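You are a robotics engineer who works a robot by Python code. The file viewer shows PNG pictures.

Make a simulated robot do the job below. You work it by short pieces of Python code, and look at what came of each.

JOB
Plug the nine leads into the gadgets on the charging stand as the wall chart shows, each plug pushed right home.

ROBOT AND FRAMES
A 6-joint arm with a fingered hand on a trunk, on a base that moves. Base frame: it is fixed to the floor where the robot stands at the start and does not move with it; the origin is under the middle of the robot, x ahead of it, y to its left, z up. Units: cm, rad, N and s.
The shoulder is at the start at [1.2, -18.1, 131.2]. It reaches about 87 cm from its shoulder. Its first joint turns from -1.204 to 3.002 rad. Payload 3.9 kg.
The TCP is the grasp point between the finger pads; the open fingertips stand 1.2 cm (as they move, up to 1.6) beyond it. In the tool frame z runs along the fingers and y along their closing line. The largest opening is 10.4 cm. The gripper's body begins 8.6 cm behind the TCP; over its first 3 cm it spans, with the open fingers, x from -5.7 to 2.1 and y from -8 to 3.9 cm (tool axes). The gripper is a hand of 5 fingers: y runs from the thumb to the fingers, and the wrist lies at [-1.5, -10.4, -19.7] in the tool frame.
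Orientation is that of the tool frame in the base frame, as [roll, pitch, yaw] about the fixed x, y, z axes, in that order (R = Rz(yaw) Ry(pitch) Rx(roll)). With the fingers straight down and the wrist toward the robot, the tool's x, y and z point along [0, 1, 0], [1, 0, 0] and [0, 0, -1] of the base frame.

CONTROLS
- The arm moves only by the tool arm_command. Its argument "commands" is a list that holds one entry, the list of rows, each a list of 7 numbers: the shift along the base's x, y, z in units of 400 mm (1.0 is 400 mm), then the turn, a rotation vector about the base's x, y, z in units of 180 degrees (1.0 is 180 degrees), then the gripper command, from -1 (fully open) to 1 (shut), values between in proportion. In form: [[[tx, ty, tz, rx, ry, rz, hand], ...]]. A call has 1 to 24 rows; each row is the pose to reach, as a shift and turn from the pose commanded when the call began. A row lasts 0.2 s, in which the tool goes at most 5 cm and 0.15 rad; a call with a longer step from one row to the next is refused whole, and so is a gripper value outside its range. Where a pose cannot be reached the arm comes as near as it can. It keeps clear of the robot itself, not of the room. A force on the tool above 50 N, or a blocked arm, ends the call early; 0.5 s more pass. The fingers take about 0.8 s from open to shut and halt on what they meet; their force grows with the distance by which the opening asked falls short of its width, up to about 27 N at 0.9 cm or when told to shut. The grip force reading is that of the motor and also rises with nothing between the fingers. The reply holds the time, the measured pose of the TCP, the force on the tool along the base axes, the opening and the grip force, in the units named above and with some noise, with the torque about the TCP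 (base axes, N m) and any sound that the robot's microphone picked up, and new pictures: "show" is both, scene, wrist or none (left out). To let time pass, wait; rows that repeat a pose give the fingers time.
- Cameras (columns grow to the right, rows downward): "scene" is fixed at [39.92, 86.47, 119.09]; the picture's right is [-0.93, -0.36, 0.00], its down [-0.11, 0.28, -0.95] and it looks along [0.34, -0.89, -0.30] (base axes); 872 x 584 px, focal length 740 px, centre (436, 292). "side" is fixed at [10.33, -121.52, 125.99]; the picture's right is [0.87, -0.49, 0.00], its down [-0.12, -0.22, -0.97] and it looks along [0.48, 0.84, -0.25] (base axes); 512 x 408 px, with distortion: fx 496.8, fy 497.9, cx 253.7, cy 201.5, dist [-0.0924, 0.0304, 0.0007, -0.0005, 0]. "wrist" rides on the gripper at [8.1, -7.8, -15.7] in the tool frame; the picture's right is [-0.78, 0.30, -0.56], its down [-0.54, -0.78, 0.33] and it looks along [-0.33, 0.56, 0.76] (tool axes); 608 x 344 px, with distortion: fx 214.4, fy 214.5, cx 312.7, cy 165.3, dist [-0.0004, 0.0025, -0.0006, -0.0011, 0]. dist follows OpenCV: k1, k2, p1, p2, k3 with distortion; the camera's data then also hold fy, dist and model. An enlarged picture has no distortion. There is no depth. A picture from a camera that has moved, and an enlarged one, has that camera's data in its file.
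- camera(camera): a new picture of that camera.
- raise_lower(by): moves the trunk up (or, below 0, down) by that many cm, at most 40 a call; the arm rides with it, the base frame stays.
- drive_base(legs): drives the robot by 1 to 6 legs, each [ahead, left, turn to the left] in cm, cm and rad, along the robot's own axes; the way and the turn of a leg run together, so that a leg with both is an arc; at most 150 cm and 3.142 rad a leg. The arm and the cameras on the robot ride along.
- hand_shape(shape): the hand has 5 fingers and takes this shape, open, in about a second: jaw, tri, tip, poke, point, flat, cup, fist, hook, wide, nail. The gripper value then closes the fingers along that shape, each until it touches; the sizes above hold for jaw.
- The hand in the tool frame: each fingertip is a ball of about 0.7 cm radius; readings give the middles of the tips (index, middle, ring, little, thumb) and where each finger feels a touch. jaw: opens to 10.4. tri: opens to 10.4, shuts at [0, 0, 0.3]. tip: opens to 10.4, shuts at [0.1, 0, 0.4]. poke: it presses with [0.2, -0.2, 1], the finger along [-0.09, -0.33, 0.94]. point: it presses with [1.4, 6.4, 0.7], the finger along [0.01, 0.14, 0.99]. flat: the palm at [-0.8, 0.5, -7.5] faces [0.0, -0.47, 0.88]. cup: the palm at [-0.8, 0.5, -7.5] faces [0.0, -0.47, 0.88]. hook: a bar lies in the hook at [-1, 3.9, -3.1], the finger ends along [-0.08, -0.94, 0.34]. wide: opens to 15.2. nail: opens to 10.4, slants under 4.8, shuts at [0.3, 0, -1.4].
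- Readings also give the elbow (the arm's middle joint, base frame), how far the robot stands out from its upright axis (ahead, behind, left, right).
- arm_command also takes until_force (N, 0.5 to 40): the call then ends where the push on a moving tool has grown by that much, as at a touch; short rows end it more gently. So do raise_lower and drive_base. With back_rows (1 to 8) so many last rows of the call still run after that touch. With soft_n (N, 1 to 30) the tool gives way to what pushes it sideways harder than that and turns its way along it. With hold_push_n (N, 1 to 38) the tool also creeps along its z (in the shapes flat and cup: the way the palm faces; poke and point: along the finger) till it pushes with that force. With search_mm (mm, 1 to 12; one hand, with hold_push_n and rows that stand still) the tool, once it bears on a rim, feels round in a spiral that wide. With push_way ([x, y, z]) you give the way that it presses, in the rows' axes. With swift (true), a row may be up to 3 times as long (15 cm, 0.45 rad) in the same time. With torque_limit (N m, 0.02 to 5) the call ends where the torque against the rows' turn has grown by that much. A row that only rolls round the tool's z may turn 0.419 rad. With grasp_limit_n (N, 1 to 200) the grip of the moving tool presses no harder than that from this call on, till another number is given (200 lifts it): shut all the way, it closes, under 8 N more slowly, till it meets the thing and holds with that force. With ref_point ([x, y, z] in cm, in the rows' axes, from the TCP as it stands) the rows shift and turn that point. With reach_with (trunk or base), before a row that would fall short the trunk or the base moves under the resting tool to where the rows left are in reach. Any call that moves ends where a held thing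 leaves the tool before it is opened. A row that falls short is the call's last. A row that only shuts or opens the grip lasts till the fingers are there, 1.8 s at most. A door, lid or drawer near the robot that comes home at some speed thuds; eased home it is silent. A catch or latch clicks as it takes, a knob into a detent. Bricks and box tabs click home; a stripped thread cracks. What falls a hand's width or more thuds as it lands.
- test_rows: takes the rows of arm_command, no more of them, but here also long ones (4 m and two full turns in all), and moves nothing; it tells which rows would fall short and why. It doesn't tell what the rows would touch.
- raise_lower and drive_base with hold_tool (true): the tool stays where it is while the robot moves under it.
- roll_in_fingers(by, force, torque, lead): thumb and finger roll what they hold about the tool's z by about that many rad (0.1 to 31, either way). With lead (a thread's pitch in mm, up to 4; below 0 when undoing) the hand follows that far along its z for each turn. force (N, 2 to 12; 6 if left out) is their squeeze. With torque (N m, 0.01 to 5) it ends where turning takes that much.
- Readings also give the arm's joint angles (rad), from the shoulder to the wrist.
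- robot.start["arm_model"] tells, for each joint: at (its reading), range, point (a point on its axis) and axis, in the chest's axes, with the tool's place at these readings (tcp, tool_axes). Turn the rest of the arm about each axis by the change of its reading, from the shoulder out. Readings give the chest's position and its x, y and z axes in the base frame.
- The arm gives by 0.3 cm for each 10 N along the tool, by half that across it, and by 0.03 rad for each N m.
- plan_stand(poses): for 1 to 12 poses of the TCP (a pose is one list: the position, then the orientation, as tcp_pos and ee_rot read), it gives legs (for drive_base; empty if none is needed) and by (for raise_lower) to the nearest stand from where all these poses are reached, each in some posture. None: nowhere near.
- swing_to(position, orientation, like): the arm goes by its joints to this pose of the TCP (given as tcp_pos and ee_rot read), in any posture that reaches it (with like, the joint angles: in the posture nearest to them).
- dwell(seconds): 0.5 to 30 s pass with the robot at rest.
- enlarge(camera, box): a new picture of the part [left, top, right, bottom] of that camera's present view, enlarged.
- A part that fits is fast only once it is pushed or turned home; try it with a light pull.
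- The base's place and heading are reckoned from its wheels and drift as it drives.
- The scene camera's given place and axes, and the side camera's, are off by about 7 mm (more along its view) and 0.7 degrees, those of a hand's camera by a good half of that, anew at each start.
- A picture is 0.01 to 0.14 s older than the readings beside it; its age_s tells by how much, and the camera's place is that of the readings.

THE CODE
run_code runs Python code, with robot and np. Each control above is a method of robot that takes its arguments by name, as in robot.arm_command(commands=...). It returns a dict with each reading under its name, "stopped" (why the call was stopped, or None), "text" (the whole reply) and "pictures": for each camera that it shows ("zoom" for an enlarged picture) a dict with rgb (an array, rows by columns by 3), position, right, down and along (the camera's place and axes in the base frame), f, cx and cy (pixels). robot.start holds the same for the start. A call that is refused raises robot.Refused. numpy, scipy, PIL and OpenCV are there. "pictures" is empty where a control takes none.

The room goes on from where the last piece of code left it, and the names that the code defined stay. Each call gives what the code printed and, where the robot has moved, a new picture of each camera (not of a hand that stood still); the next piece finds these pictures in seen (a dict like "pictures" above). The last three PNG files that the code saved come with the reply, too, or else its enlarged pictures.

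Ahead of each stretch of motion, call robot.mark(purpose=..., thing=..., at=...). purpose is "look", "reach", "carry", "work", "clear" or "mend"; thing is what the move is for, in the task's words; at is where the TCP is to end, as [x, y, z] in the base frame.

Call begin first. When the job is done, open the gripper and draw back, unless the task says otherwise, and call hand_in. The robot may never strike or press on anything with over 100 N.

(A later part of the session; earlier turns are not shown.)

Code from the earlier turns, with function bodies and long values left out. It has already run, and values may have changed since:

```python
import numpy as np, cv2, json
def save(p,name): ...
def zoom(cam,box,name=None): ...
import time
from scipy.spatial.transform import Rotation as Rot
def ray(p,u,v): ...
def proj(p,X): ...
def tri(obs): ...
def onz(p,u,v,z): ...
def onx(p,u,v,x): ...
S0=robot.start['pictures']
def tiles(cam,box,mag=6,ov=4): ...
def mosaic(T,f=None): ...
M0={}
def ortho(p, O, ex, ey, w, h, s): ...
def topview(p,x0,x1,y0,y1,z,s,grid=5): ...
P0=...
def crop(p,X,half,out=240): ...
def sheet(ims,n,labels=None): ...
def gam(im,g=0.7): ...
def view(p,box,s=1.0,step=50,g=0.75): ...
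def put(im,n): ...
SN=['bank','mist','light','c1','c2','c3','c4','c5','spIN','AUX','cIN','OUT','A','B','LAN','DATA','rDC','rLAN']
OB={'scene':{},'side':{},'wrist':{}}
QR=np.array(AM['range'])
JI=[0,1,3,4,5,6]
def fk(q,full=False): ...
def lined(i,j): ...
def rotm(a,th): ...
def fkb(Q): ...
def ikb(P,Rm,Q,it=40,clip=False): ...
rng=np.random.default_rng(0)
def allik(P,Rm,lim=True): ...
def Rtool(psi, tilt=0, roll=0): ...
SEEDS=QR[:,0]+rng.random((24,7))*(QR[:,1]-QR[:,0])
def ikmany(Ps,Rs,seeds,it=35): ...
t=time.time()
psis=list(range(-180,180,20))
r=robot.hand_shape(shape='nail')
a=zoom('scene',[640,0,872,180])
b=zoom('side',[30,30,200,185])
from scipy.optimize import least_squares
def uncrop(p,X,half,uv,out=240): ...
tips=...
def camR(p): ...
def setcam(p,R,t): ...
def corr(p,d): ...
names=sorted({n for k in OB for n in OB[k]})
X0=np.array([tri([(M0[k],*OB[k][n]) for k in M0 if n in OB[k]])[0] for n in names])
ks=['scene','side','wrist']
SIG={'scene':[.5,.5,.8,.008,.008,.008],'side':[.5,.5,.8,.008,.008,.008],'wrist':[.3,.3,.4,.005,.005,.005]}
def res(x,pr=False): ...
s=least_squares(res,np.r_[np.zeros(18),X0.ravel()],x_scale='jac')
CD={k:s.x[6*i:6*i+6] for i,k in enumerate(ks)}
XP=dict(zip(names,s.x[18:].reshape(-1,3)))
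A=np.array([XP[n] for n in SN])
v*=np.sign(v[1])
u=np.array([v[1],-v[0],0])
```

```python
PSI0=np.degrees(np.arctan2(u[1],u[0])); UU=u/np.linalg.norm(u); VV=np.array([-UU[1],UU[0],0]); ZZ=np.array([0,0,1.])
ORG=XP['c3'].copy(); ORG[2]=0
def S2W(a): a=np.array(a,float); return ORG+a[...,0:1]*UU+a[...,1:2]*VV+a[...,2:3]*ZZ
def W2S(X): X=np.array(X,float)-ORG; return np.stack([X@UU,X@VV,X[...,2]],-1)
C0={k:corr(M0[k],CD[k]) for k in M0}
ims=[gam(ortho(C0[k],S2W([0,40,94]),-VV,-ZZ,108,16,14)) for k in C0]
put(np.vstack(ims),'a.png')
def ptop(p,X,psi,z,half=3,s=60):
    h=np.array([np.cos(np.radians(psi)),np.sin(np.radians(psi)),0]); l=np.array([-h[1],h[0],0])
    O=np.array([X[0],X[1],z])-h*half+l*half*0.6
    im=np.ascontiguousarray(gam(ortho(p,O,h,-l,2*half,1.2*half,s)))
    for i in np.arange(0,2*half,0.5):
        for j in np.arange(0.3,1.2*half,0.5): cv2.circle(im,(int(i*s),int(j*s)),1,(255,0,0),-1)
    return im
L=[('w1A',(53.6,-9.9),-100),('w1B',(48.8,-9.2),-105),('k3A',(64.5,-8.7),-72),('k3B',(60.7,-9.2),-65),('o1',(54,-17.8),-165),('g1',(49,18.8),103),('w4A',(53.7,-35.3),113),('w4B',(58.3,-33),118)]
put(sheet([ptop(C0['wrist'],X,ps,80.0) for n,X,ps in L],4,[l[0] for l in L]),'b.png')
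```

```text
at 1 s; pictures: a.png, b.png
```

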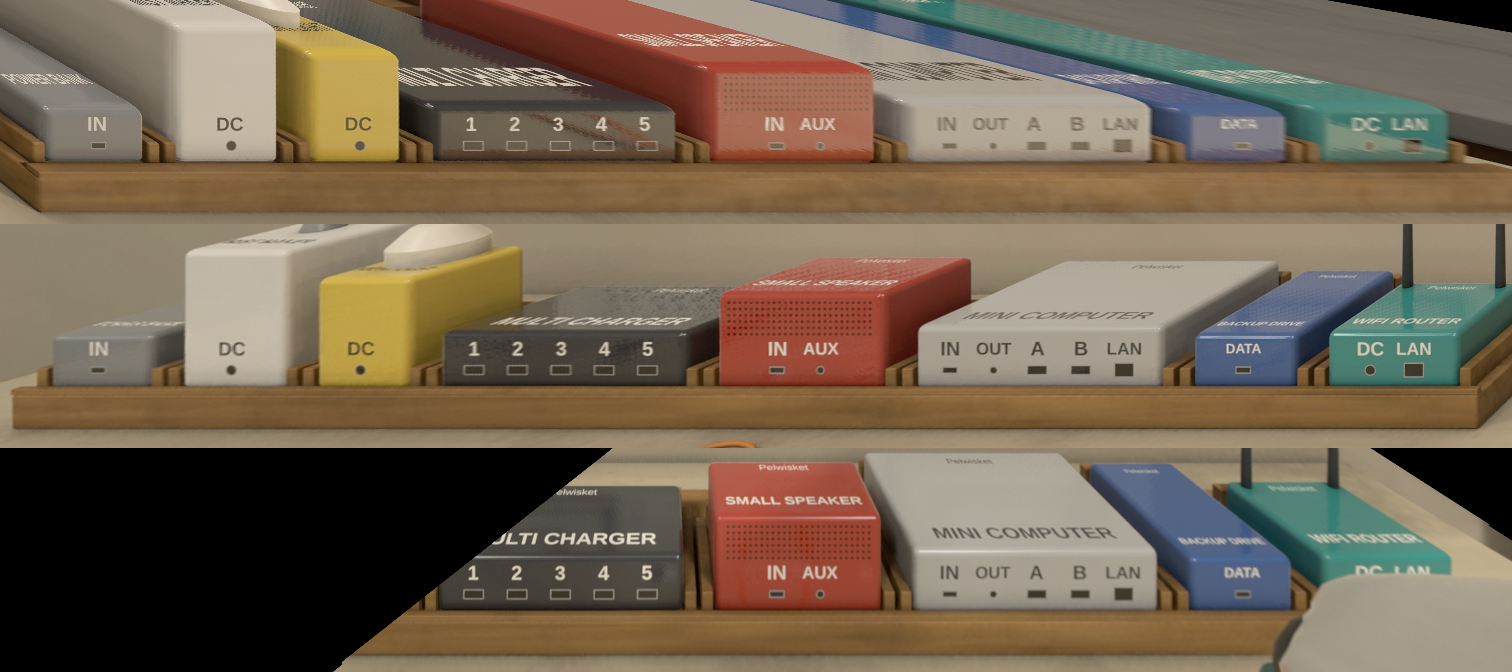

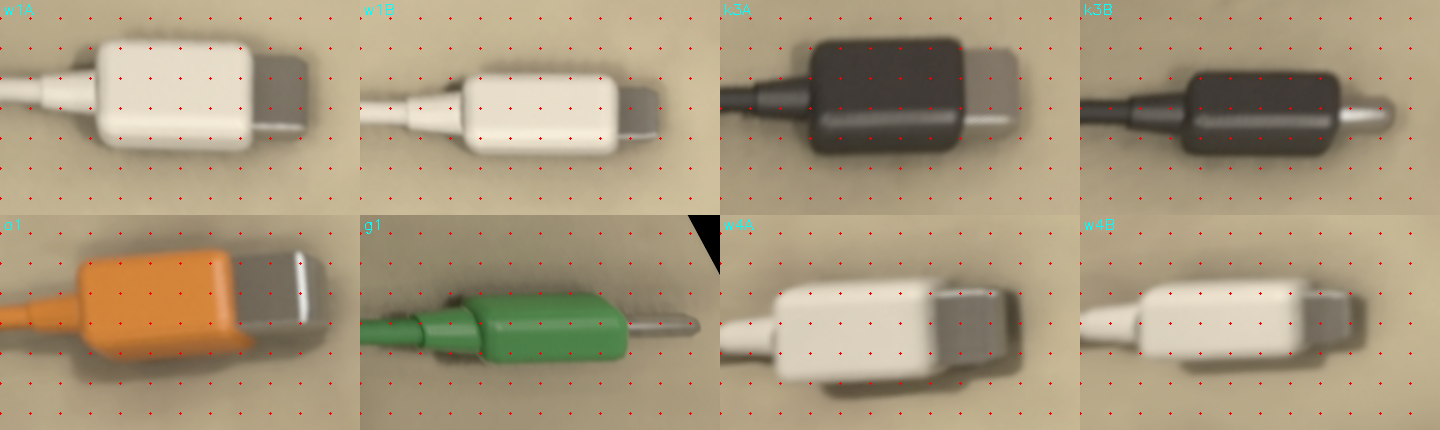

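```python
from scipy.spatial import ConvexHull
from scipy.ndimage import map_coordinates, gaussian_filter
# L,w,h, nose length, nose w, nose h
DIM={'A':[2.55,1.65,0.95,0.9,1.2,0.5],'C':[2.55,1.2,0.8,0.67,0.83,0.3],'D':[2.5,1.1,1.05,0.9,0.55,0.55],'J':[2.4,0.95,0.95,1.3,0.35,0.35],'L':[2.4,1.5,1.2,1.2,1.17,0.85]}
TAP={'A':(0.3,0.07,0.1),'C':(0.25,0.07,0.07),'D':(0.2,0.1,0.1),'J':(0.2,0.08,0.08),'L':(0.3,0.1,0.15)}
RB=0.2
def ring(x,a,b,n=16):
    t=np.arange(n)*2*np.pi/n; return np.stack([np.full(n,x),a*np.cos(t),b*np.sin(t)],1)
def rect(x,a,b): return np.array([[x,a,b],[x,-a,b],[x,-a,-b],[x,a,-b]])
def parts(kind,d=None):
    L,w,h,nl,nw,nh=DIM[kind] if d is None else d; c,cw,ch=TAP[kind]
    body=np.vstack([rect(-RB,w/2-RB,h/2-RB),rect(-L+RB,w/2-RB,h/2-RB)])
    g=ring if kind in 'DJ' else rect
    if kind in 'DJ': nh=nw
    nose=np.vstack([g(0,nw/2,nh/2),g(nl-c,nw/2,nh/2),g(nl,nw/2-cw,nh/2-ch)])
    rel=np.vstack([ring(-L,0.33,0.33),ring(-L-0.9,0.25,0.25)])
    return [(body,RB),(nose,0.0),(rel,0.0)]
def Rplug(psi,pitch=0,roll=0):
    return Rot.from_euler('xyz',[roll,-pitch,psi],degrees=True).as_matrix()
def angs(R):
    a=Rot.from_matrix(R).as_euler('xyz',degrees=True); return np.array([a[2],-a[1],a[0]])
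def outline(cam,kind,t,R,d=None,step=0.07):
    # samples: part, i, j, frac, normal ; only those seen
    PS=parts(kind,d); out=[]; polys=[]; dep=(t-cam['position'])@cam['along']; sc=cam['f']/dep
    for k,(V,r) in enumerate(PS):
        uv=proj(cam,V@R.T+t); hv=ConvexHull(uv).vertices; S=[]; ns=[]
        for a,b in zip(hv,np.roll(hv,-1)):
            e=uv[b]-uv[a]; ns.append(np.array([e[1],-e[0]])/np.linalg.norm(e))
        for m,(a,b) in enumerate(zip(hv,np.roll(hv,-1))):
            l=np.linalg.norm(uv[b]-uv[a]); n=ns[m]; cnt=max(1,int(l/(step*sc)))
            for fr in (np.arange(cnt)+0.5)/cnt: S.append((k,a,b,fr,n[0],n[1]))
            if r>0:
                a0=np.arctan2(n[1],n[0]); n2=ns[(m+1)%len(hv)]; da=(np.arctan2(n2[1],n2[0])-a0)%(2*np.pi); cnt=max(1,int(da*r/step))
                for fr in (np.arange(cnt)+0.5)/cnt: S.append((k,b,b,0,np.cos(a0+da*fr),np.sin(a0+da*fr)))
        S=np.array(S); out.append(S); polys.append(spts(cam,PS,t,R,S).astype(np.float32))
    cl=R.T@(cam['position']-t); L=-PS[2][0][0,0]
    order=[1,0,2] if cl[0]>0 else ([2,0,1] if cl[0]<-L else [0,1,2])
    keep=[]
    for k in range(3):
        S=out[k]; ok=np.ones(len(S),bool)
        for j in range(3):
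            if j==k: continue
            ins=np.array([cv2.pointPolygonTest(polys[j],(float(x),float(y)),True) for x,y in polys[k]])>-0.03*sc
            if order.index(j)<order.index(k) or k==2: ok&=~ins
            elif k==1:
                V=PS[1][0]; ok&=~(ins&(V[S[:,1].astype(int),0]==0)&(V[S[:,2].astype(int),0]==0))
        if k==2:
            V=PS[2][0]; ok&=V[S[:,1].astype(int),0]!=V[S[:,2].astype(int),0]
        keep.append(S[ok])
    return np.vstack(keep),sc
def s3d(PS,t,R,S):
    X=np.zeros((len(S),3)); rr=np.zeros(len(S))
    for k,(V,r) in enumerate(PS):
        m=S[:,0]==k; X[m]=V[S[m,1].astype(int)]*(1-S[m,3:4])+V[S[m,2].astype(int)]*S[m,3:4]; rr[m]=r
    return X@R.T+t,rr
def spts(cam,PS,t,R,S):
    X,rr=s3d(PS,t,R,S); uv=np.atleast_2d(proj(cam,X)); dep=(X-cam['position'])@cam['along']
    xy=(uv-[cam['cx'],cam['cy']])/cam['f']; k=np.sqrt(1+((xy*S[:,4:6]).sum(1))**2)
    return uv+S[:,4:6]*(rr*cam['f']/dep*k)[:,None]
def patch(cam,X,half=5):
    u,v=proj(cam,X); r=half*cam['f']/((X-cam['position'])@cam['along'])*1.3
    H,W=cam['rgb'].shape[:2]; x0=int(max(0,u-r)); y0=int(max(0,v-r)); x1=int(min(W,u+r)); y1=int(min(H,v+r))
    if x1-x0<20 or y1-y0<20 or not(0<u<W and 0<v<H): return None
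    q=dict(cam); q['rgb']=cam['rgb'][y0:y1,x0:x1]; q['cx']=cam['cx']-x0; q['cy']=cam['cy']-y0
    q['g']=gaussian_filter(255*(q['rgb']/255.)**0.7,(0.8,0.8,0)); return q
def edges(cam,uv,nrm,rad):
    o=np.arange(-np.ceil(rad)-1,np.ceil(rad)+1.01,0.5); tg=np.stack([-nrm[:,1],nrm[:,0]],1); pr=0
    for a in(-1.5,0,1.5):
        P=uv[:,None]+o[None,:,None]*nrm[:,None]+a*tg[:,None]
        pr=pr+np.stack([map_coordinates(cam['g'][...,c],[P[...,1],P[...,0]],order=1,mode='nearest') for c in range(3)],-1)/3
    g=np.linalg.norm(pr[:,2:]-pr[:,:-2],axis=-1); oo=o[1:-1]
    pk=(g[:,1:-1]>=g[:,:-2])&(g[:,1:-1]>=g[:,2:]); sc=np.where(pk,np.minimum(g[:,1:-1],25)*np.exp(-0.5*(oo[1:-1]/(0.8*rad))**2),0)
    i=sc.argmax(1)+1; a=np.arange(len(g)); gm=g[a,i]; den=g[a,i-1]-2*gm+g[a,i+1]
    sub=np.where(den<-1e-6,0.5*(g[a,i-1]-g[a,i+1])/np.minimum(den,-1e-6),0)
    return oo[i]+0.5*np.clip(sub,-1,1),np.where(sc.max(1)>0,np.clip((gm-2.5)/8,0,1),0)
def hidden(cam,X,caps):
    o=np.array(cam['position']); D=X-o; dl=np.linalg.norm(D,axis=1); D=D/dl[:,None]; h=np.zeros(len(X),bool)
    for c,r in caps:
        s_=D@(c-o); dd=np.linalg.norm(c-o-D*s_[:,None],axis=1); h|=(dd<r)&(s_<dl+r*0.5)
    return h
def fitplug(cams,kind,t,R,sig=(1,1,1,10,10,10),fitdim=False,rads=(0.35,0.25,0.15,0.1,0.07,0.05),caps=(),shift=False,d=None,prior=None,wts=None):
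    t=np.array(t,float); cams=[patch(c,t-R[:,0]*0.8) for c in cams]; wts=[w for c,w in zip(cams,wts or [1]*len(cams)) if c is not None]; cams=[c for c in cams if c is not None]
    t0,R0=prior if prior else (t.copy(),R.copy()); d0=np.array(DIM[kind] if d is None else d,float); d=d0.copy(); sh=np.zeros((len(cams),2))
    for rad in rads:
        D=[]
        for c,s_,wt in zip(cams,sh,wts):
            S,sc=outline(c,kind,t,R,d); PS=parts(kind,d)
            if len(caps): S=S[~hidden(c,s3d(PS,t,R,S)[0],caps)]
            if len(S)<3: D.append(None); continue
            uv=spts(c,PS,t,R,S)+s_*sc; o,w=edges(c,uv,S[:,4:6],max(rad*sc,1.5)); w=w*np.where(S[:,0]==2,0.4,1)*wt
            D.append((S,sc,uv+o[:,None]*S[:,4:6],w))
        def un(x): return t+x[:3],R@Rot.from_rotvec(x[3:6]).as_matrix(),(d+x[6:12] if fitdim else d),(sh+x[12:].reshape(-1,2) if shift else sh)
        def rs(x):
            t1,R1,d1,sh1=un(x); PS=parts(kind,d1); r=[]
            for c,Dc,s_ in zip(cams,D,sh1):
                if Dc is None: continue
                S,sc,e,w=Dc; q=((spts(c,PS,t1,R1,S)+s_*sc-e)*S[:,4:6]).sum(1)/sc; k=max(rad*0.35,0.02)
                r.append(w*np.sign(q)*np.sqrt(np.log1p((q/k)**2))*k/0.04)
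            r+=[R0.T@(t1-t0)/sig[:3],np.degrees(Rot.from_matrix(R0.T@R1).as_rotvec())/sig[3:],(d1-d0)/0.1,sh1.ravel()/(shift or 1),x*1e-3]
            return np.concatenate(r)
        s=least_squares(rs,np.zeros(12+2*len(cams)),max_nfev=12,method='lm' if False else 'trf'); t,R,d,sh=un(s.x)
    q=[]
    for c,Dc,s_ in zip(cams,D,sh):
        if Dc is None: q.append(0); continue
        S,sc,e,w=Dc; rr=((spts(c,parts(kind,d),t,R,S)+s_*sc-e)*S[:,4:6]).sum(1)/sc; q.append(round(float(((np.abs(rr)<0.035)&(w>0.15)).mean()),2))
    return dict(t=t,R=R,d=d,sh=sh,q=q,kind=kind)
def overlay(cam,F,half=3,out=300,caps=(),sh=None,extra=(),ctr=None):
    X=F['t']-F['R'][:,0]*0.8 if ctr is None else np.array(ctr)
    im=np.ascontiguousarray(gam(crop(cam,X,half,out))); u,v=proj(cam,X); s=out/(2*half*cam['f']/((X-cam['position'])@cam['along']))
    S,sc=outline(cam,F['kind'],F['t'],F['R'],F.get('d')); PS=parts(F['kind'],F.get('d'))
    if len(caps): S=S[~hidden(cam,s3d(PS,F['t'],F['R'],S)[0],caps)]
    if len(S):
        uv=spts(cam,PS,F['t'],F['R'],S)+(0 if sh is None else sh*sc)
        for x,y in ((uv-[u,v])*s+out/2)[::2]: cv2.circle(im,(int(round(x*16)),int(round(y*16))),8,(255,0,0),-1,cv2.LINE_AA,4)
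    for E in extra:
        for x,y in (np.atleast_2d(proj(cam,E))-[u,v])*s+out/2: cv2.circle(im,(int(round(x*16)),int(round(y*16))),10,(0,255,255),-1,cv2.LINE_AA,4)
    return im
ZT=79.55
PL={'w1A':('A',(53.4,-11.1),-100),'w1B':('C',(48.3,-10.5),-105),'k3A':('A',(64.85,-9.7),-72),'k3B':('D',(61.2,-10.4),-65),
'o1':('L',(53.1,-18.5),-163),'g1':('J',(48.8,20.2),103),'w4A':('A',(53.4,-34.5),115),'w4B':('C',(57.9,-32.4),118)}
FT={}; ims=[]
t=time.time()
for n,(kind,xy,ps) in PL.items():
    F=fitplug(list(C0.values()),kind,[*xy,ZT+DIM[kind][2]/2],Rplug(ps),sig=(1,1,.3,4,4,10),fitdim=True,shift=0.02,rads=(0.4,0.3,0.25,0.15,0.1,0.07,0.05)); FT[n]=F
    print(n,F['t'],angs(F['R']),F['d'],F['q'],'table',round(F['t'][2]-F['d'][2]/2,2))
    ims+=[overlay(c,F,out=240,sh=s_) for c,s_ in zip(C0.values(),F['sh'])]
print(time.time()-t); put(sheet(ims,6),'a.png')
```

```text
w1A [ 53.53 -11.09  80.07] [-100.24   -2.46   -0.48] [2.53 1.49 0.83 0.95 1.22 0.46] [0.95, 0.82, 0.9] table 79.66
w1B [ 48.38 -10.39  80.03] [-104.73   -0.06    0.02] [2.47 1.15 0.72 0.72 0.8  0.22] [0.91, 0.79, 0.95] table 79.67
k3A [64.99 -9.6  80.06] [-70.78  -0.05  -0.04] [2.5  1.5  0.82 0.94 1.22 0.46] [0.88, 0.96, 0.96] table 79.65
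k3B [ 61.07 -10.37  80.09] [-65.32  -0.37   0.26] [2.47 1.01 0.93 0.95 0.57 0.55] [0.81, 0.92, 0.99] table 79.63
o1 [ 53.03 -18.43  80.15] [-159.98    1.      5.03] [2.46 1.43 1.33 1.34 1.18 0.79] [0.7, 0.7, 0.79] table 79.49
g1 [48.81 20.02 80.01] [101.03  -1.82  -4.45] [2.64 0.84 0.93 1.43 0.22 0.35] [0.92, 0.49, 0.71] table 79.55
w4A [ 53.45 -34.59  80.02] [115.26  -1.06  -2.87] [2.55 1.51 0.93 0.91 1.17 0.45] [0.86, 0.82, 0.8] table 79.56
w4B [ 57.86 -32.39  79.99] [119.14  -1.11  -5.4 ] [2.47 1.14 0.83 0.69 0.81 0.23] [0.76, 0.75, 0.89] table 79.57
19.56705594062805
at 1 s; pictures: a.png
```

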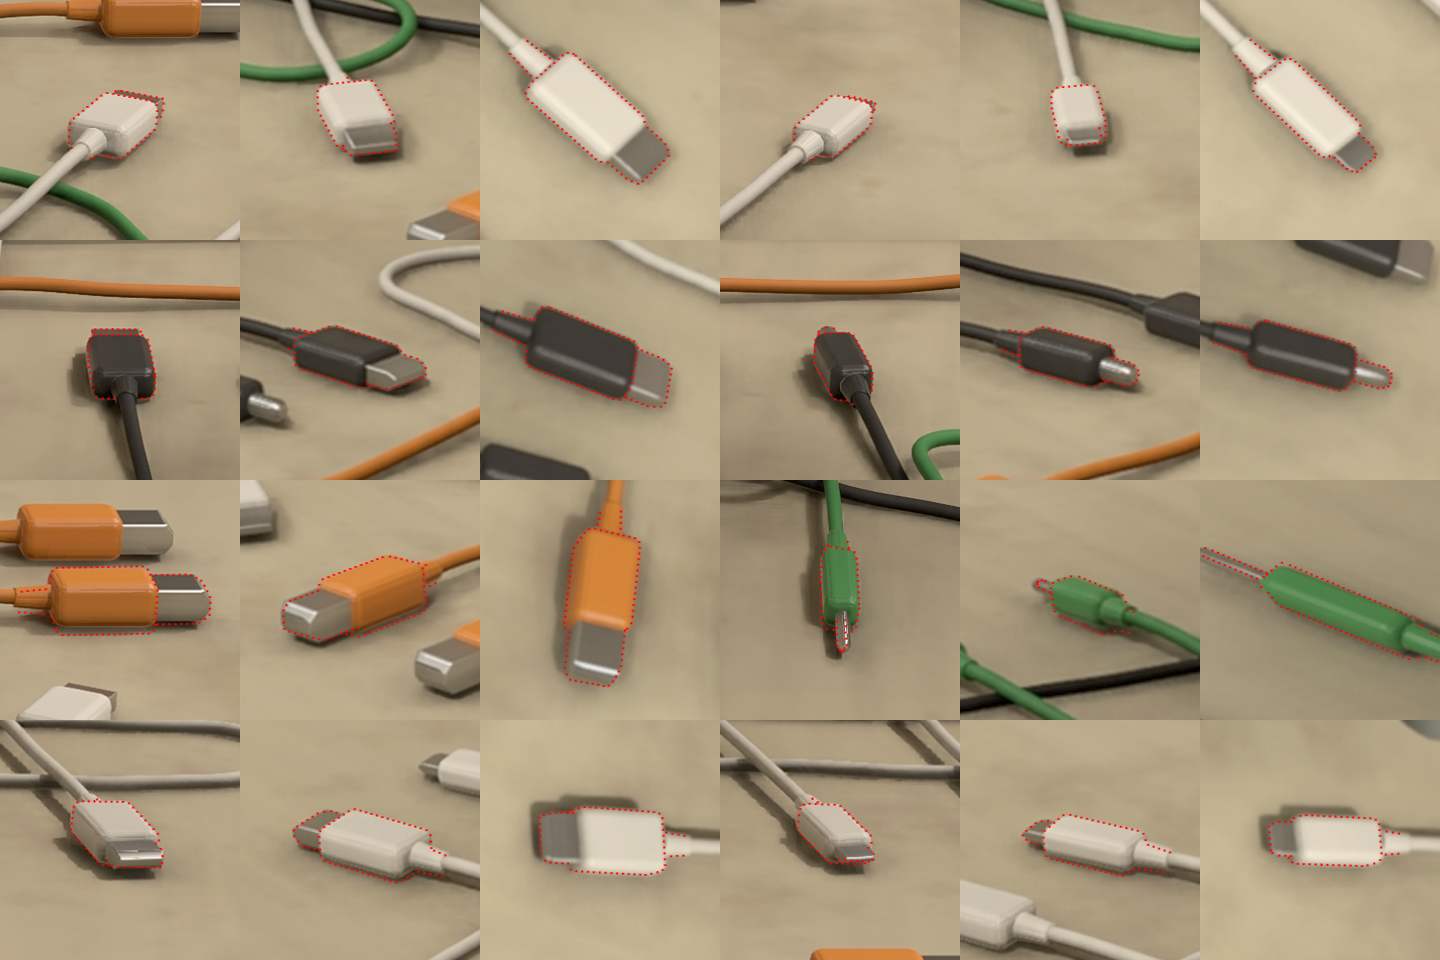

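```python
DIM={'A':[2.5,1.5,0.82,0.93,1.2,0.45],'C':[2.48,1.15,0.72,0.7,0.82,0.24],'D':[2.48,1.0,0.93,0.95,0.55,0.55],'J':[2.5,0.85,0.85,1.4,0.35,0.35],'L':[2.48,1.45,1.15,1.32,1.17,0.8]}
ZT=79.65
def gray(im): return cv2.cvtColor(im,cv2.COLOR_RGB2GRAY).astype(np.float32)
def hp(g,s): return cv2.GaussianBlur(g,(0,0),0.04*s)-cv2.GaussianBlur(g,(0,0),0.5*s)
def ncc(a,b): a=a-a.mean(); b=b-b.mean(); return float((a*b).sum()/np.sqrt((a*a).sum()*(b*b).sum()+1e-9))
GV={'bank':(29.5,36.5),'mist':(20.3,26.7),'light':(11.2,17.4),'chg':(-8,8),'spk':(-22.5,-11.5),'pc':(-42,-26),'drv':(-52,-45.5),'rt':(-63.5,-55)}
TOPZ={}
ims=[]
for g,(v0,v1) in GV.items():
    a,b=('side','wrist') if g in('chg','spk','pc','drv','rt') else ('side','scene')
    zs=np.arange(85.5,93.5,0.05); sc=[]
    for z in zs:
        I=[hp(gray(ortho(C0[k],S2W([3.2,v1-0.7,z]),-VV,-UU,v1-v0-1.4,2.7,20)),20) for k in(a,b)]; sc.append(ncc(*I))
    TOPZ[g]=zs[np.argmax(sc)]; print(g,TOPZ[g],max(sc))
    ims.append(np.hstack([gam(ortho(C0[k],S2W([13,(v0+v1)/2+9.5,TOPZ[g]]),-VV,-UU,19,14,12)) for k in C0]))
put(sheet(ims,2,list(GV)),'a.png')
W1={'side':corr(mosaic(tiles('side',[240,70,500,225],3)),CD['side']),'scene':corr(mosaic(tiles('scene',[0,20,350,370],3)),CD['scene'])}
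us=np.arange(10,30,0.1); sc=[]
for uu in us:
    I=[hp(gray(ortho(W1[k],S2W([uu,15,115]),-VV,-ZZ,50,20,8)),8) for k in W1]; sc.append(ncc(*I))
UW=us[np.argmax(sc)]; print('wall',UW,max(sc))
put(np.vstack([gam(ortho(W1[k],S2W([UW,35,125]),-VV,-ZZ,100,38,12)) for k in W1]),'b.png')
```

```text
bank 86.09999999999997 0.6072296500205994
mist 92.09999999999962 0.6642095446586609
light 90.09999999999974 0.3851388096809387
chg 86.29999999999995 0.8140559792518616
spk 89.0999999999998 0.8883329629898071
pc 86.69999999999993 0.9469081163406372
drv 86.09999999999997 0.8907873034477234
rt 86.29999999999995 0.8253092169761658
wall 23.89999999999995 0.7278640866279602
at 1 s; pictures: a.png, b.png
```

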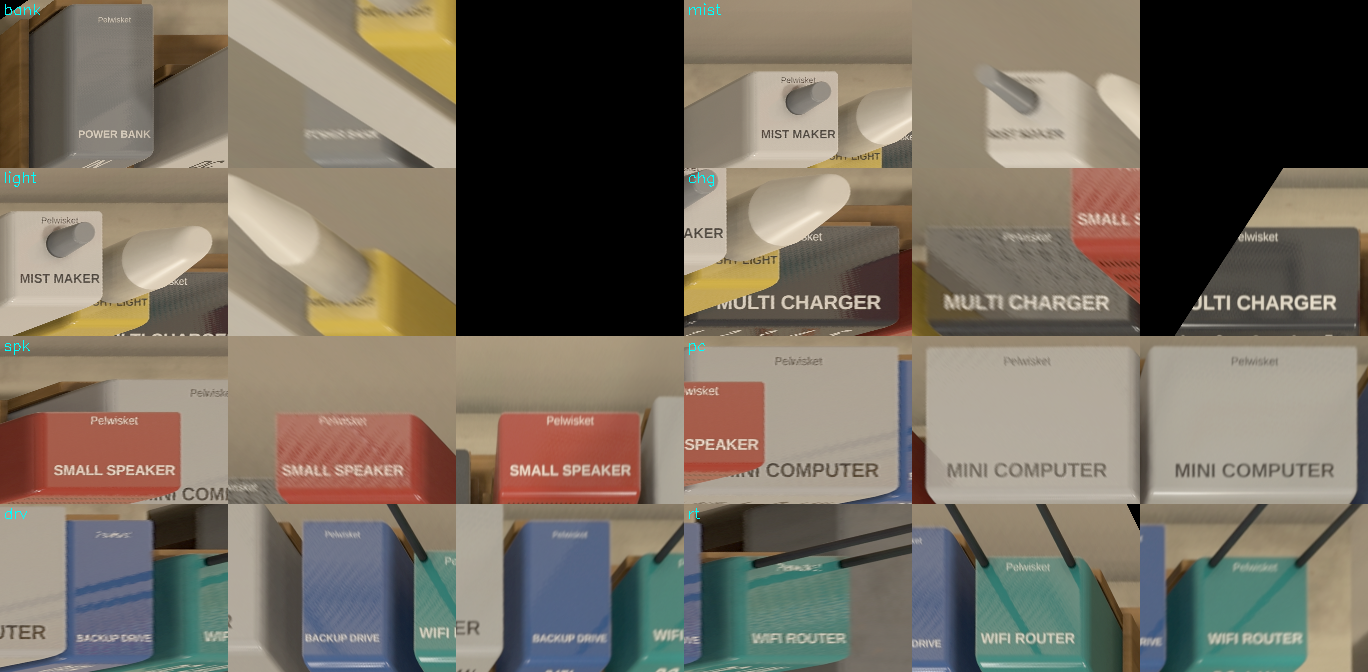

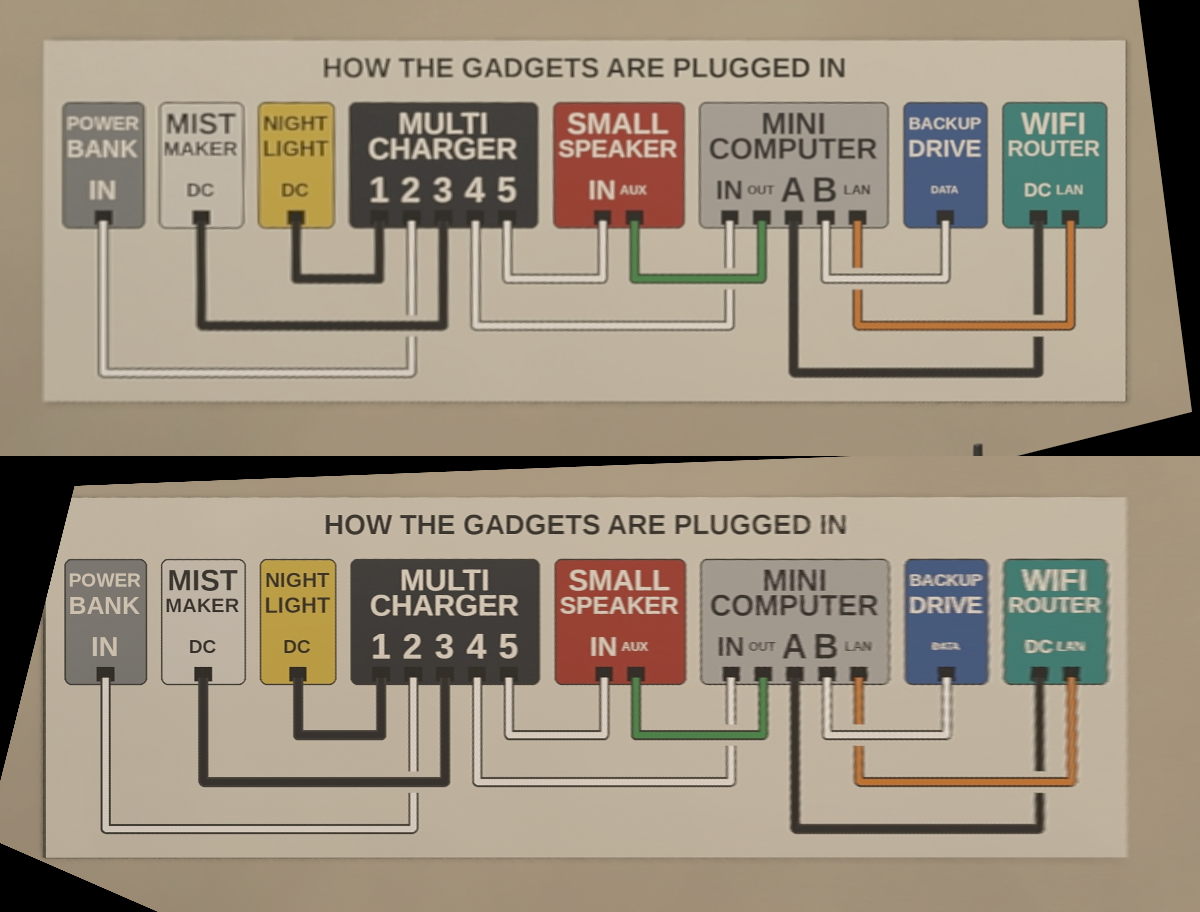

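```python
LM={}
def addlm(name,cam,X,ex,ey,w,h,s=30):
    X=np.array(X,float); im=ortho(cam,X-ex*(w/2+1)-ey*(h/2+1),ex,ey,w+2,h+2,s)
    g=hp(gray(im),s); m=int(round(s)); T=g[m:-m,m:-m]
    LM[name]=dict(X=X.copy(),X0=X.copy(),ex=ex,ey=ey,w=w,h=h,s=s,T=T,im=im[m:-m,m:-m])
for n in SN:
    k='scene' if n in('bank','mist','light') else ('side' if n in('rDC','rLAN') else 'wrist')
    X=S2W([0,W2S(XP[n])[1],XP[n][2]])
    addlm('s_'+n,C0[k],X,-VV,-ZZ,2.0,1.3); addlm('l_'+n,C0[k],X+[0,0,1.55],-VV,-ZZ,2.6,1.4)
TT={'bank':('scene',[(2.05,34.4),(2.05,31.6)],[(11.35,33)]),'mist':('scene',[(1.8,25),(1.8,22)],[(6.35,23.5)]),'chg':('wrist',[(1.8,2.2),(1.8,-1.4),(1.8,-5)],[(7.3,-0.6)]),
'spk':('wrist',[(1.8,-13.6),(1.8,-17),(1.8,-20.4)],[(5.95,-17)]),'pc':('wrist',[(1.8,-29),(1.8,-32.4),(1.8,-35.8),(1.8,-39.2)],[(10.85,-34)]),
'drv':('wrist',[(1.8,-47.2),(1.8,-50.3)],[(10.45,-48.75)]),'rt':('side',[(1.8,-57.2),(1.8,-61.3)],[(7.7,-59.3)])}
for g,(k,a,b) in TT.items():
    for i,(uu,vv) in enumerate(a): addlm('t_%s%d'%(g,i),C0[k],S2W([uu,vv,TOPZ[g]]),-VV,-UU,3.2,1.8)
    for i,(uu,vv) in enumerate(b): addlm('b_%s'%g,C0[k],S2W([uu,vv,TOPZ[g]]),-VV,-UU,3.2,1.0)
for i,(px,py) in enumerate([(103,200),(201,200),(296,200),(395,200),(490,200),(612,200),(745,200),(825,200),(945,200),(1055,200),(103,135),(296,135),(440,135),(615,135),(795,135),(1055,135),(400,68),(760,68),(296,275),(201,322),(110,368),(425,325),(490,300),(615,275),(745,290),(845,280),(945,275),(1055,330),(798,368),(1035,368)]):
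    addlm('w_%d'%i,W1['scene' if px<560 else 'side'],S2W([UW,35-px/12,125-py/12]),-VV,-ZZ,5,5,10)
def seelm(cam,n,sr=0.8):
    l=LM[n]; X=l['X']; d=X-cam['position']; dist=np.linalg.norm(d); nrm=np.cross(l['ey'],l['ex']); ca=-(d@nrm)/dist
    if ca<0.17 or d@cam['along']<3: return None
    H,W=cam['rgb'].shape[:2]; cs=proj(cam,[X+a*l['ex']*l['w']/2+b*l['ey']*l['h']/2 for a in(-1,1) for b in(-1,1)])
    if cs.min()<0 or cs[:,0].max()>W or cs[:,1].max()>H: return None
    s=l['s']; m=int(round((sr*(2 if n[0]=='w' else 1)+1)*s)); mm=m/s
    ss=2 if cam['f']/dist>1.3*s else 1
    O=X-l['ex']*(l['w']/2+mm)-l['ey']*(l['h']/2+mm)-(l['ex']+l['ey'])*(0.25/s if ss==2 else 0)
    im=gray(ortho(cam,O,l['ex'],l['ey'],l['w']+2*mm,l['h']+2*mm,s*ss))
    if ss==2: im=cv2.resize(im[:im.shape[0]//2*2,:im.shape[1]//2*2],None,fx=.5,fy=.5,interpolation=cv2.INTER_AREA)
    g=hp(im,s); k=int(round(s)); g=g[k:-k,k:-k]
    r=cv2.matchTemplate(g,l['T'],cv2.TM_CCOEFF_NORMED); j,i=np.unravel_index(r.argmax(),r.shape)
    if not(0<i<r.shape[1]-1 and 0<j<r.shape[0]-1) or r[j,i]<0.72: return None
    di=0.5*(r[j,i-1]-r[j,i+1])/(r[j,i-1]-2*r[j,i]+r[j,i+1]); dj=0.5*(r[j-1,i]-r[j+1,i])/(r[j-1,i]-2*r[j,i]+r[j+1,i])
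    Xo=X+l['ex']*(i+di-(m-k))/s+l['ey']*(j+dj-(m-k))/s
    uv=proj(cam,Xo); return np.array([(uv[0]-cam['cx'])/cam['f'],(uv[1]-cam['cy'])/cam['f']]),float(r[j,i])
def seeall(cam,sr=0.8):
    o={}
    for n in LM:
        a=seelm(cam,n,sr)
        if a is not None: o[n]=a[0]
    return o
OBS={'scene':{**seeall(C0['scene']),**{k:v for k,v in seeall(W1['scene']).items() if k[0]=='w'}},'side':{**seeall(C0['side']),**{k:v for k,v in seeall(W1['side']).items() if k[0]=='w'}}}
for k in OBS: print(k,len(OBS[k]))
def nproj(R,t,X): c=(X-t)@R; return c[:,:2]/c[:,2:]
for k in OBS:
    e=nproj(camR(C0[k]),C0[k]['position'],np.array([LM[n]['X'] for n in OBS[k]]))-np.array(list(OBS[k].values()))
    print(k,{n:tuple(np.round(x*1000,1)) for n,x in zip(OBS[k],e) if np.abs(x).max()>0.0004})
put(sheet([cv2.resize(gam(l['im']),(110,60)) for l in LM.values()],13),'a.png')
```

```text
scene 84
side 86
scene {'l_c1': (np.float64(0.5), np.float64(-0.0)), 's_c2': (np.float64(0.1), np.float64(0.4)), 'l_c2': (np.float64(0.4), np.float64(0.1)), 's_c3': (np.float64(0.1), np.float64(0.4)), 'l_c3': (np.float64(0.4), np.float64(0.1)), 'l_c4': (np.float64(0.4), np.float64(0.0)), 'l_c5': (np.float64(0.4), np.float64(-0.1)), 'w_5': (np.float64(-0.5), np.float64(-0.3)), 'w_13': (np.float64(-0.5), np.float64(-0.5)), 'w_14': (np.float64(-0.3), np.float64(-0.4)), 'w_17': (np.float64(-0.4), np.float64(-0.6)), 'w_23': (np.float64(-0.5), np.float64(-0.1)), 'w_24': (np.float64(-0.4), np.float64(-0.1))}
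side {'l_bank': (np.float64(-0.4), np.float64(-0.5)), 'l_mist': (np.float64(-0.5), np.float64(-0.5)), 'l_light': (np.float64(-0.7), np.float64(-0.5)), 'l_A': (np.float64(-0.5), np.float64(-0.2)), 'l_B': (np.float64(-0.5), np.float64(-0.2)), 'l_LAN': (np.float64(-0.6), np.float64(-0.2)), 'l_DATA': (np.float64(-0.6), np.float64(-0.3)), 't_drv1': (np.float64(-0.4), np.float64(-0.0)), 'b_drv': (np.float64(-0.4), np.float64(-0.1)), 'w_0': (np.float64(0.7), np.float64(0.4)), 'w_1': (np.float64(0.6), np.float64(0.3)), 'w_2': (np.float64(0.6), np.float64(0.3)), 'w_3': (np.float64(0.6), np.float64(0.4)), 'w_4': (np.float64(0.6), np.float64(0.4)), 'w_10': (np.float64(0.6), np.float64(0.4)), 'w_11': (np.float64(0.6), np.float64(0.4)), 'w_12': (np.float64(0.6), np.float64(0.4)), 'w_16': (np.float64(0.5), np.float64(0.6)), 'w_18': (np.float64(0.7), np.float64(0.3)), 'w_19': (np.float64(0.6), np.float64(0.3)), 'w_20': (np.float64(0.7), np.float64(0.2)), 'w_21': (np.float64(0.7), np.float64(0.3)), 'w_22': (np.float64(0.6), np.float64(0.2))}
at 1 s; pictures: a.png
```

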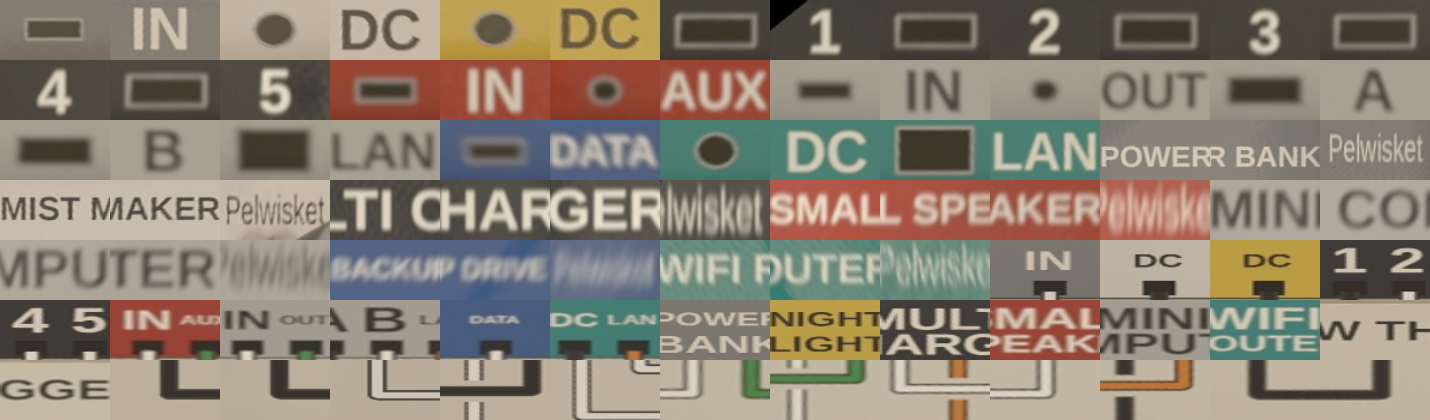

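```python
from scipy.sparse import lil_matrix
FIX0={k:(camR(M0[k]),np.array(M0[k]['position'])) for k in('scene','side')}
CAL={'scene':CD['scene'].copy(),'side':CD['side'].copy(),'mount':CD['wrist'].copy()}
STANDS=[dict(d=np.zeros(6),c=np.array([0.,0,80]),sig=np.array([.02,.02,.02,.0005,.0005,.0005]),prev=None)]
VIEWS=[]
def standT(st,d=None):
    d=st['d'] if d is None else d; R=Rot.from_rotvec(d[3:]).as_matrix(); return R,st['c']+d[:3]-R@st['c']   # W = R B + t
def dpose(R,t,d): return R@Rot.from_rotvec(d[3:]).as_matrix(),t+R@d[:3]
def wpose(V,mount=None,sd=None,nd=None):
    R,t=dpose(V['R'],V['t'],CAL['mount'] if mount is None else mount); R,t=dpose(R,t,V['n'] if nd is None else nd)
    Rs,ts=standT(STANDS[V['st']],sd); return Rs@R,Rs@t+ts
NSIG=np.array([.03,.03,.03,.0012,.0012,.0012])
def BA(verbose=True):
    ln=list(LM); li={n:i for i,n in enumerate(ln)}; ns=len(STANDS); nv=len(VIEWS); o1=18; o2=o1+6*ns; o3=o2+6*nv
    x0=np.concatenate([CAL['scene'],CAL['side'],CAL['mount']]+[s['d'] for s in STANDS]+[v['n'] for v in VIEWS]+[LM[n]['X'] for n in ln])
    XL0=np.array([LM[n]['X0'] for n in ln]); si=[li['s_'+n] for n in SN]
    blocks=[(k,np.array([li[n] for n in OBS[k]]),np.array(list(OBS[k].values()))) for k in OBS]+[(j,np.array([li[n] for n in v['obs']],int),np.array(list(v['obs'].values())).reshape(-1,2)) for j,v in enumerate(VIEWS)]
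    def rs(x,sp=None):
        X=x[o3:].reshape(-1,3); r=[]; cols=[]
        def add(v,c):
            r.append(np.ravel(v))
            if sp is not None: cols.extend(c if len(c)==np.size(v) and isinstance(c[0],list) else [list(c)]*np.size(v))
        for k,idx,uv in blocks:
            if len(idx)==0: continue
            if k in FIX0: i=0 if k=='scene' else 6; R,t=dpose(*FIX0[k],x[i:i+6]); c=list(range(i,i+6)); sg=0.00012
            else:
                V=VIEWS[k]; a=o1+6*V['st']; b=o2+6*k; R,t=wpose(V,x[12:18],x[a:a+6],x[b:b+6]); c=list(range(12,18))+list(range(a,a+6))+list(range(b,b+6)); sg=0.0005
            e=(nproj(R,t,X[idx])-uv)/sg; e=e/(1+(e**2).sum(1,keepdims=True)/4)**0.35
            add(e,[c+[o3+3*i,o3+3*i+1,o3+3*i+2] for i in idx for _ in(0,1)] if sp is not None else None)
        one=lambda a,n:[[a+i] for i in range(n)]
        add(x[:18]/np.r_[SIG['scene'],SIG['side'],SIG['wrist']],one(0,18))
        add(x[o1:o2]/np.concatenate([s['sig'] for s in STANDS]),one(o1,6*ns))
        add(x[o2:o3]/np.tile(NSIG,nv),one(o2,6*nv))
        add((X-XL0)/3,one(o3,X.size))
        add((X[si[1:],2]-X[si[:-1],2])/0.01,[[o3+3*a+2,o3+3*b+2] for a,b in zip(si[1:],si[:-1])])
        if sp is not None: return cols
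        return np.concatenate(r)
    cols=rs(x0,True); Sp=lil_matrix((len(cols),len(x0)),dtype=int)
    for i,c in enumerate(cols): Sp[i,c]=1
    from scipy.optimize._numdiff import approx_derivative,group_columns
    Sp=Sp.tocsr(); gr=group_columns(Sp); x=x0; lam=1e-6
    for it in range(12):
        r=rs(x); J=approx_derivative(rs,x,method='2-point',abs_step=1e-6,sparsity=(Sp,gr)); H=(J.T@J).toarray(); g=J.T@r
        dx=-np.linalg.solve(H+1e-9*np.diag(np.diag(H)),g); a=1
        while a>0.01 and (rs(x+a*dx)**2).sum()>(r**2).sum(): a/=2
        x=x+a*dx
        if np.abs(a*dx).max()<1e-3: break
    CAL['scene'],CAL['side'],CAL['mount']=x[:6],x[6:12],x[12:18]
    for i,s_ in enumerate(STANDS): s_['d']=x[o1+6*i:o1+6*i+6]
    for i,v_ in enumerate(VIEWS): v_['n']=x[o2+6*i:o2+6*i+6]
    for i,n in enumerate(ln): LM[n]['X']=x[o3+3*i:o3+3*i+3]
    frame()
    if verbose:
        sd=np.sqrt(np.diag(np.linalg.inv(H)))
        print('BA rms',round(float(np.sqrt((rs(x)**2).mean())),2),'mount',CAL['mount'][:3],np.degrees(CAL['mount'][3:]),'sd',sd[12:15],np.degrees(sd[15:18]),'psi',round(PSI0,2),'c3',SOCK['c3'],'pitch',round(float(np.linalg.norm(SOCK['c1']-SOCK['c5'])/4),3))
SOFF={n:np.zeros(3) for n in SN}
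def frame():
    global UU,VV,ORG,PSI0,SOCK
    SOCK={n:LM['s_'+n]['X']+SOFF[n] for n in SN}
    A=np.array(list(SOCK.values())); v=np.linalg.svd((A-A.mean(0))[:,:2])[2][0]; v*=np.sign(v[1]); VV=np.array([v[0],v[1],0]); UU=np.array([v[1],-v[0],0])
    PSI0=float(np.degrees(np.arctan2(UU[1],UU[0]))); ORG=SOCK['c3']-UU*((SOCK['c3']-A.mean(0))@UU); ORG[2]=0
def fixcam(p,k): return setcam(p,*dpose(*FIX0[k],CAL[k]))
VIEWS.append(dict(R=camR(M0['wrist']),t=np.array(M0['wrist']['position']),st=0,n=np.zeros(6),obs=seeall(C0['wrist'])))
t=time.time(); BA(); print(time.time()-t)
print({n:tuple(np.round(W2S(LM[n]['X']),2).tolist()) for n in ['s_c3','l_c3','s_B','l_B','s_rDC','l_rDC','t_pc1','b_pc','w_3']})
C0={k:fixcam(M0[k],k) for k in FIX0}; C0['wrist']=setcam(M0['wrist'],*wpose(VIEWS[0]))
sc_=fixcam(S0['scene'],'scene'); sd_=fixcam(S0['side'],'side')
for uv in [(640,241),(700,480),(725,583),(465,235)]: print('scene table edge',W2S(onz(sc_,*uv,ZT)))
for uv in [(68,213),(250,330),(360,407),(180,192)]: print('side table edge',W2S(onz(sd_,*uv,ZT)))
for uv in [(18,165),(30,260),(42,400)]:
    d=ray(sd_,*uv); o=sd_['position']; s_=-(o[:2]@d[:2])/(d[:2]@d[:2]); print('column',o+s_*d)
wr_=setcam(S0['wrist'],*wpose(VIEWS[0]))
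print('legs',W2S(onz(sd_,220,368,0)),W2S(onz(wr_,297,252,0)),W2S(onz(wr_,13,184,0)))
print('robot',W2S([0,0,0]))
```

```text
BA rms 0.22 mount [ 0.01 -0.14  0.3 ] [ 0.1   0.07 -0.1 ] sd [0.2  0.21 0.25] [0.17 0.12 0.14] psi 9.36 c3 [79.23  4.23 83.6 ] pitch 3.098
0.43211817741394043
{'s_c3': (0.01, 0.0, 83.6), 'l_c3': (0.04, 0.01, 85.12), 's_B': (0.01, -37.15, 83.58), 'l_B': (0.05, -37.17, 85.09), 's_rDC': (-0.03, -57.81, 83.58), 'l_rDC': (0.07, -57.75, 85.08), 't_pc1': (1.83, -32.39, 86.67), 'b_pc': (10.89, -33.98, 86.66), 'w_3': (23.87, 2.23, 108.36)}
scene table edge [-39.13 -77.77  79.65]
scene table edge [-38.63  20.53  79.65]
scene table edge [-38.49  35.66  79.65]
scene table edge [  0.03 -76.72  79.65]
side table edge [-39.35  49.04  79.65]
side table edge [-38.84 -48.87  79.65]
side table edge [-40.16 -75.85  79.65]
side table edge [ 4.87 50.7  79.65]
column [ 16.21  -0.86 105.26]
column [16.25 -0.86 82.34]
column [14.37 -0.54 43.61]
legs [17.18 44.12  0.  ] [-31.73 -75.29   0.  ] [-34.9   45.34  -0.  ]
robot [-78.86   8.71   0.  ]
at 1 s; pictures: none, as the robot has not moved
```

```python
def Rg(psi,grip,tilt):
    # grip +1: tool x along the plug; -1: tool x against it. tilt: fingers lean toward the plug's nose
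    return Rtool(psi,tilt) if grip>0 else Rtool(psi+180,-tilt)
for grip,tilt in((1,10),(-1,35)):
  print('grip',grip)
  for P in([50,-35,-48],[45,-45,-48],[55,-20,-48],[55,-35,-35]):
    for psi in(-120,-80,-40,0,40,90,130,180):
        print(P,psi,[str(np.round(q[JI],1)) for q in allik(P,Rg(psi,grip,tilt))])
```

```text
grip 1
[50, -35, -48] -120 []
[50, -35, -48] -80 ['[ 0.9  0.1  0.3 -0.2 -1.8  3. ]']
[50, -35, -48] -40 ['[ 0.5  0.   1.  -0.6 -1.8  2.3]', '[ 0.5  0.2  1.2  2.7  1.9 -1.1]']
[50, -35, -48] 0 ['[ 0.2  0.   1.4 -0.6 -1.5  1.6]', '[ 0.2  0.3  1.6  2.8  1.6 -1.6]']
[50, -35, -48] 40 ['[ 0.1  0.2  1.6 -0.2 -1.2  1. ]']
[50, -35, -48] 90 ['[ 0.1  0.5  1.6  0.6 -1.   0.1]', '[ 0.1  0.7  1.3 -2.1  0.9  2.9]']
[50, -35, -48] 130 ['[ 0.3  0.5  1.3  1.1 -1.3 -0.8]', '[ 0.4  0.6  0.9 -1.9  1.2  1.9]']
[50, -35, -48] 180 []
[45, -45, -48] -120 []
[45, -45, -48] -80 ['[ 0.7  0.3  0.7 -0.2 -1.9  2.8]']
[45, -45, -48] -40 ['[ 0.4  0.2  1.2 -0.4 -1.8  2.2]']
[45, -45, -48] 0 ['[ 0.1  0.3  1.5 -0.3 -1.4  1.6]']
[45, -45, -48] 40 ['[-0.1  0.5  1.7  0.1 -1.1  1.1]', '[-0.1  0.9  1.6 -2.7  1.  -2. ]']
[45, -45, -48] 90 ['[-0.1  0.8  1.6  1.  -0.8 -0. ]', '[-0.1  0.9  1.2 -1.7  0.7  2.6]']
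[45, -45, -48] 130 ['[ 0.3  0.8  1.2  1.4 -1.3 -1. ]', '[ 0.3  0.8  0.7 -1.7  1.3  1.7]']
[45, -45, -48] 180 []
[55, -20, -48] -120 []
[55, -20, -48] -80 []
[55, -20, -48] -40 ['[ 0.8 -0.2  0.5 -0.7 -1.7  2.6]', '[ 0.7 -0.1  0.9  2.5  1.9 -0.9]']
[55, -20, -48] 0 ['[ 0.4 -0.3  1.1 -0.9 -1.5  1.8]', '[ 0.4 -0.1  1.4  2.4  1.6 -1.6]']
[55, -20, -48] 40 ['[ 0.2 -0.2  1.4 -0.6 -1.1  1. ]', '[ 0.2  0.1  1.6  2.8  1.3 -2.2]']
[55, -20, -48] 90 ['[ 0.2  0.   1.6  0.2 -1.1  0. ]']
[55, -20, -48] 130 ['[ 0.4  0.2  1.4  0.7 -1.4 -0.7]', '[ 0.4  0.3  1.  -2.2  1.2  2.2]']
[55, -20, -48] 180 ['[ 0.9  0.1  0.5  0.7 -1.6 -1.7]', '[ 1.1  0.1  0.2  0.7 -1.5 -1.8]']
[55, -35, -35] -120 []
[55, -35, -35] -80 []
[55, -35, -35] -40 ['[ 0.7  0.   1.  -0.6 -2.   2.1]']
[55, -35, -35] 0 ['[ 0.5  0.   1.5 -0.6 -1.7  1.4]', '[ 0.5  0.4  1.6  2.8  1.9 -1.8]']
[55, -35, -35] 40 ['[ 0.3  0.2  1.7 -0.2 -1.5  0.9]', '[-1.1  2.5  1.9  0.5 -0.6  2.9]']
[55, -35, -35] 90 ['[ 0.3  0.5  1.7  0.7 -1.4  0.2]', '[-1.1  2.6  1.4 -2.1 -0.2 -1.6]']
[55, -35, -35] 130 ['[ 0.5  0.6  1.4  1.1 -1.6 -0.6]', '[ 0.6  0.7  1.  -2.   1.5  2.1]']
[55, -35, -35] 180 ['[ 1.1  0.4  0.4  0.7 -1.9 -1.7]', '[ 1.2  0.4  0.3  0.7 -1.9 -1.8]']
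grip -1
[50, -35, -48] -120 ['[ 0.3 -0.   1.2 -0.8 -1.2  0.5]', '[ 0.2  0.2  1.5  2.6  1.4 -2.9]']
[50, -35, -48] -80 ['[ 0.   0.1  1.6 -0.4 -0.9 -0.2]']
[50, -35, -48] -40 ['[-0.1  0.4  1.8  0.6 -0.8 -1.1]', '[-0.1  0.7  1.4 -2.1  0.6  1.7]']
[50, -35, -48] 0 ['[ 0.1  0.6  1.5  1.4 -1.2 -2. ]', '[ 0.2  0.6  1.  -1.6  1.2  0.7]']
[50, -35, -48] 40 ['[ 0.6  0.5  0.8  1.2 -1.8 -2.8]', '[ 0.7  0.6  0.2 -2.   1.7 -0.1]']
[50, -35, -48] 90 []
[50, -35, -48] 130 []
[50, -35, -48] 180 []
[45, -45, -48] -120 ['[ 0.1  0.2  1.4 -0.6 -1.2  0.4]']
[45, -45, -48] -80 ['[-0.2  0.4  1.7 -0.1 -0.8 -0.1]']
[45, -45, -48] -40 ['[-0.3  0.8  1.7  0.9 -0.6 -1.1]', '[-0.2  0.9  1.3 -1.5  0.5  1.3]']
[45, -45, -48] 0 ['[ 0.1  0.8  0.9 -1.3  1.2  0.5]', '[ 0.   0.9  1.3  1.7 -1.1 -2.2]']
[45, -45, -48] 40 []
[45, -45, -48] 90 []
[45, -45, -48] 130 []
[45, -45, -48] 180 ['[ 0.7  0.2  0.5 -0.6 -1.7  1.3]', '[ 0.7  0.4  0.8  2.6  1.8 -2.1]']
[55, -20, -48] -120 ['[ 0.5 -0.3  0.9 -1.1 -1.3  0.7]', '[ 0.4 -0.2  1.3  2.2  1.4 -2.8]']
[55, -20, -48] -80 ['[ 0.2 -0.3  1.4 -0.8 -0.8 -0.1]', '[ 0.2 -0.   1.6  2.7  1.   2.8]']
[55, -20, -48] -40 ['[ 0.1 -0.1  1.7  0.1 -0.9 -1.1]', '[ 0.1  0.3  1.5 -2.6  0.8  2. ]']
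[55, -20, -48] 0 ['[ 0.2  0.2  1.6  0.9 -1.3 -1.8]', '[ 0.2  0.4  1.2 -2.   1.1  1. ]']
[55, -20, -48] 40 ['[ 0.6  0.2  1.   1.1 -1.7 -2.5]', '[ 0.6  0.3  0.6 -2.1  1.6  0.2]']
[55, -20, -48] 90 []
[55, -20, -48] 130 []
[55, -20, -48] 180 []
[55, -35, -35] -120 ['[ 0.5 -0.   1.4 -0.8 -1.5  0.2]']
[55, -35, -35] -80 ['[ 0.3  0.1  1.8 -0.3 -1.3 -0.4]']
[55, -35, -35] -40 ['[ 0.1  0.5  1.9  0.6 -1.1 -0.9]', '[ 0.2  0.8  1.6 -2.2  0.9  2. ]', '[-1.1  2.4  1.6 -1.2 -0.4  2.5]']
[55, -35, -35] 0 ['[ 0.3  0.7  1.6  1.4 -1.3 -1.7]', '[ 0.4  0.7  1.2 -1.6  1.3  1. ]', '[-1.1  2.3  1.6  1.   0.7 -0.3]']
[55, -35, -35] 40 ['[ 0.8  0.6  1.   1.3 -2.  -2.5]', '[ 0.9  0.6  0.5 -2.   1.9  0.2]']
[55, -35, -35] 90 []
[55, -35, -35] 130 []
[55, -35, -35] 180 ['[ 1.3  0.2  0.1  2.4  1.8 -2. ]', '[ 1.1  0.2  0.5  2.4  2.  -2.1]']
at 1 s; pictures: none, as the robot has not moved
```

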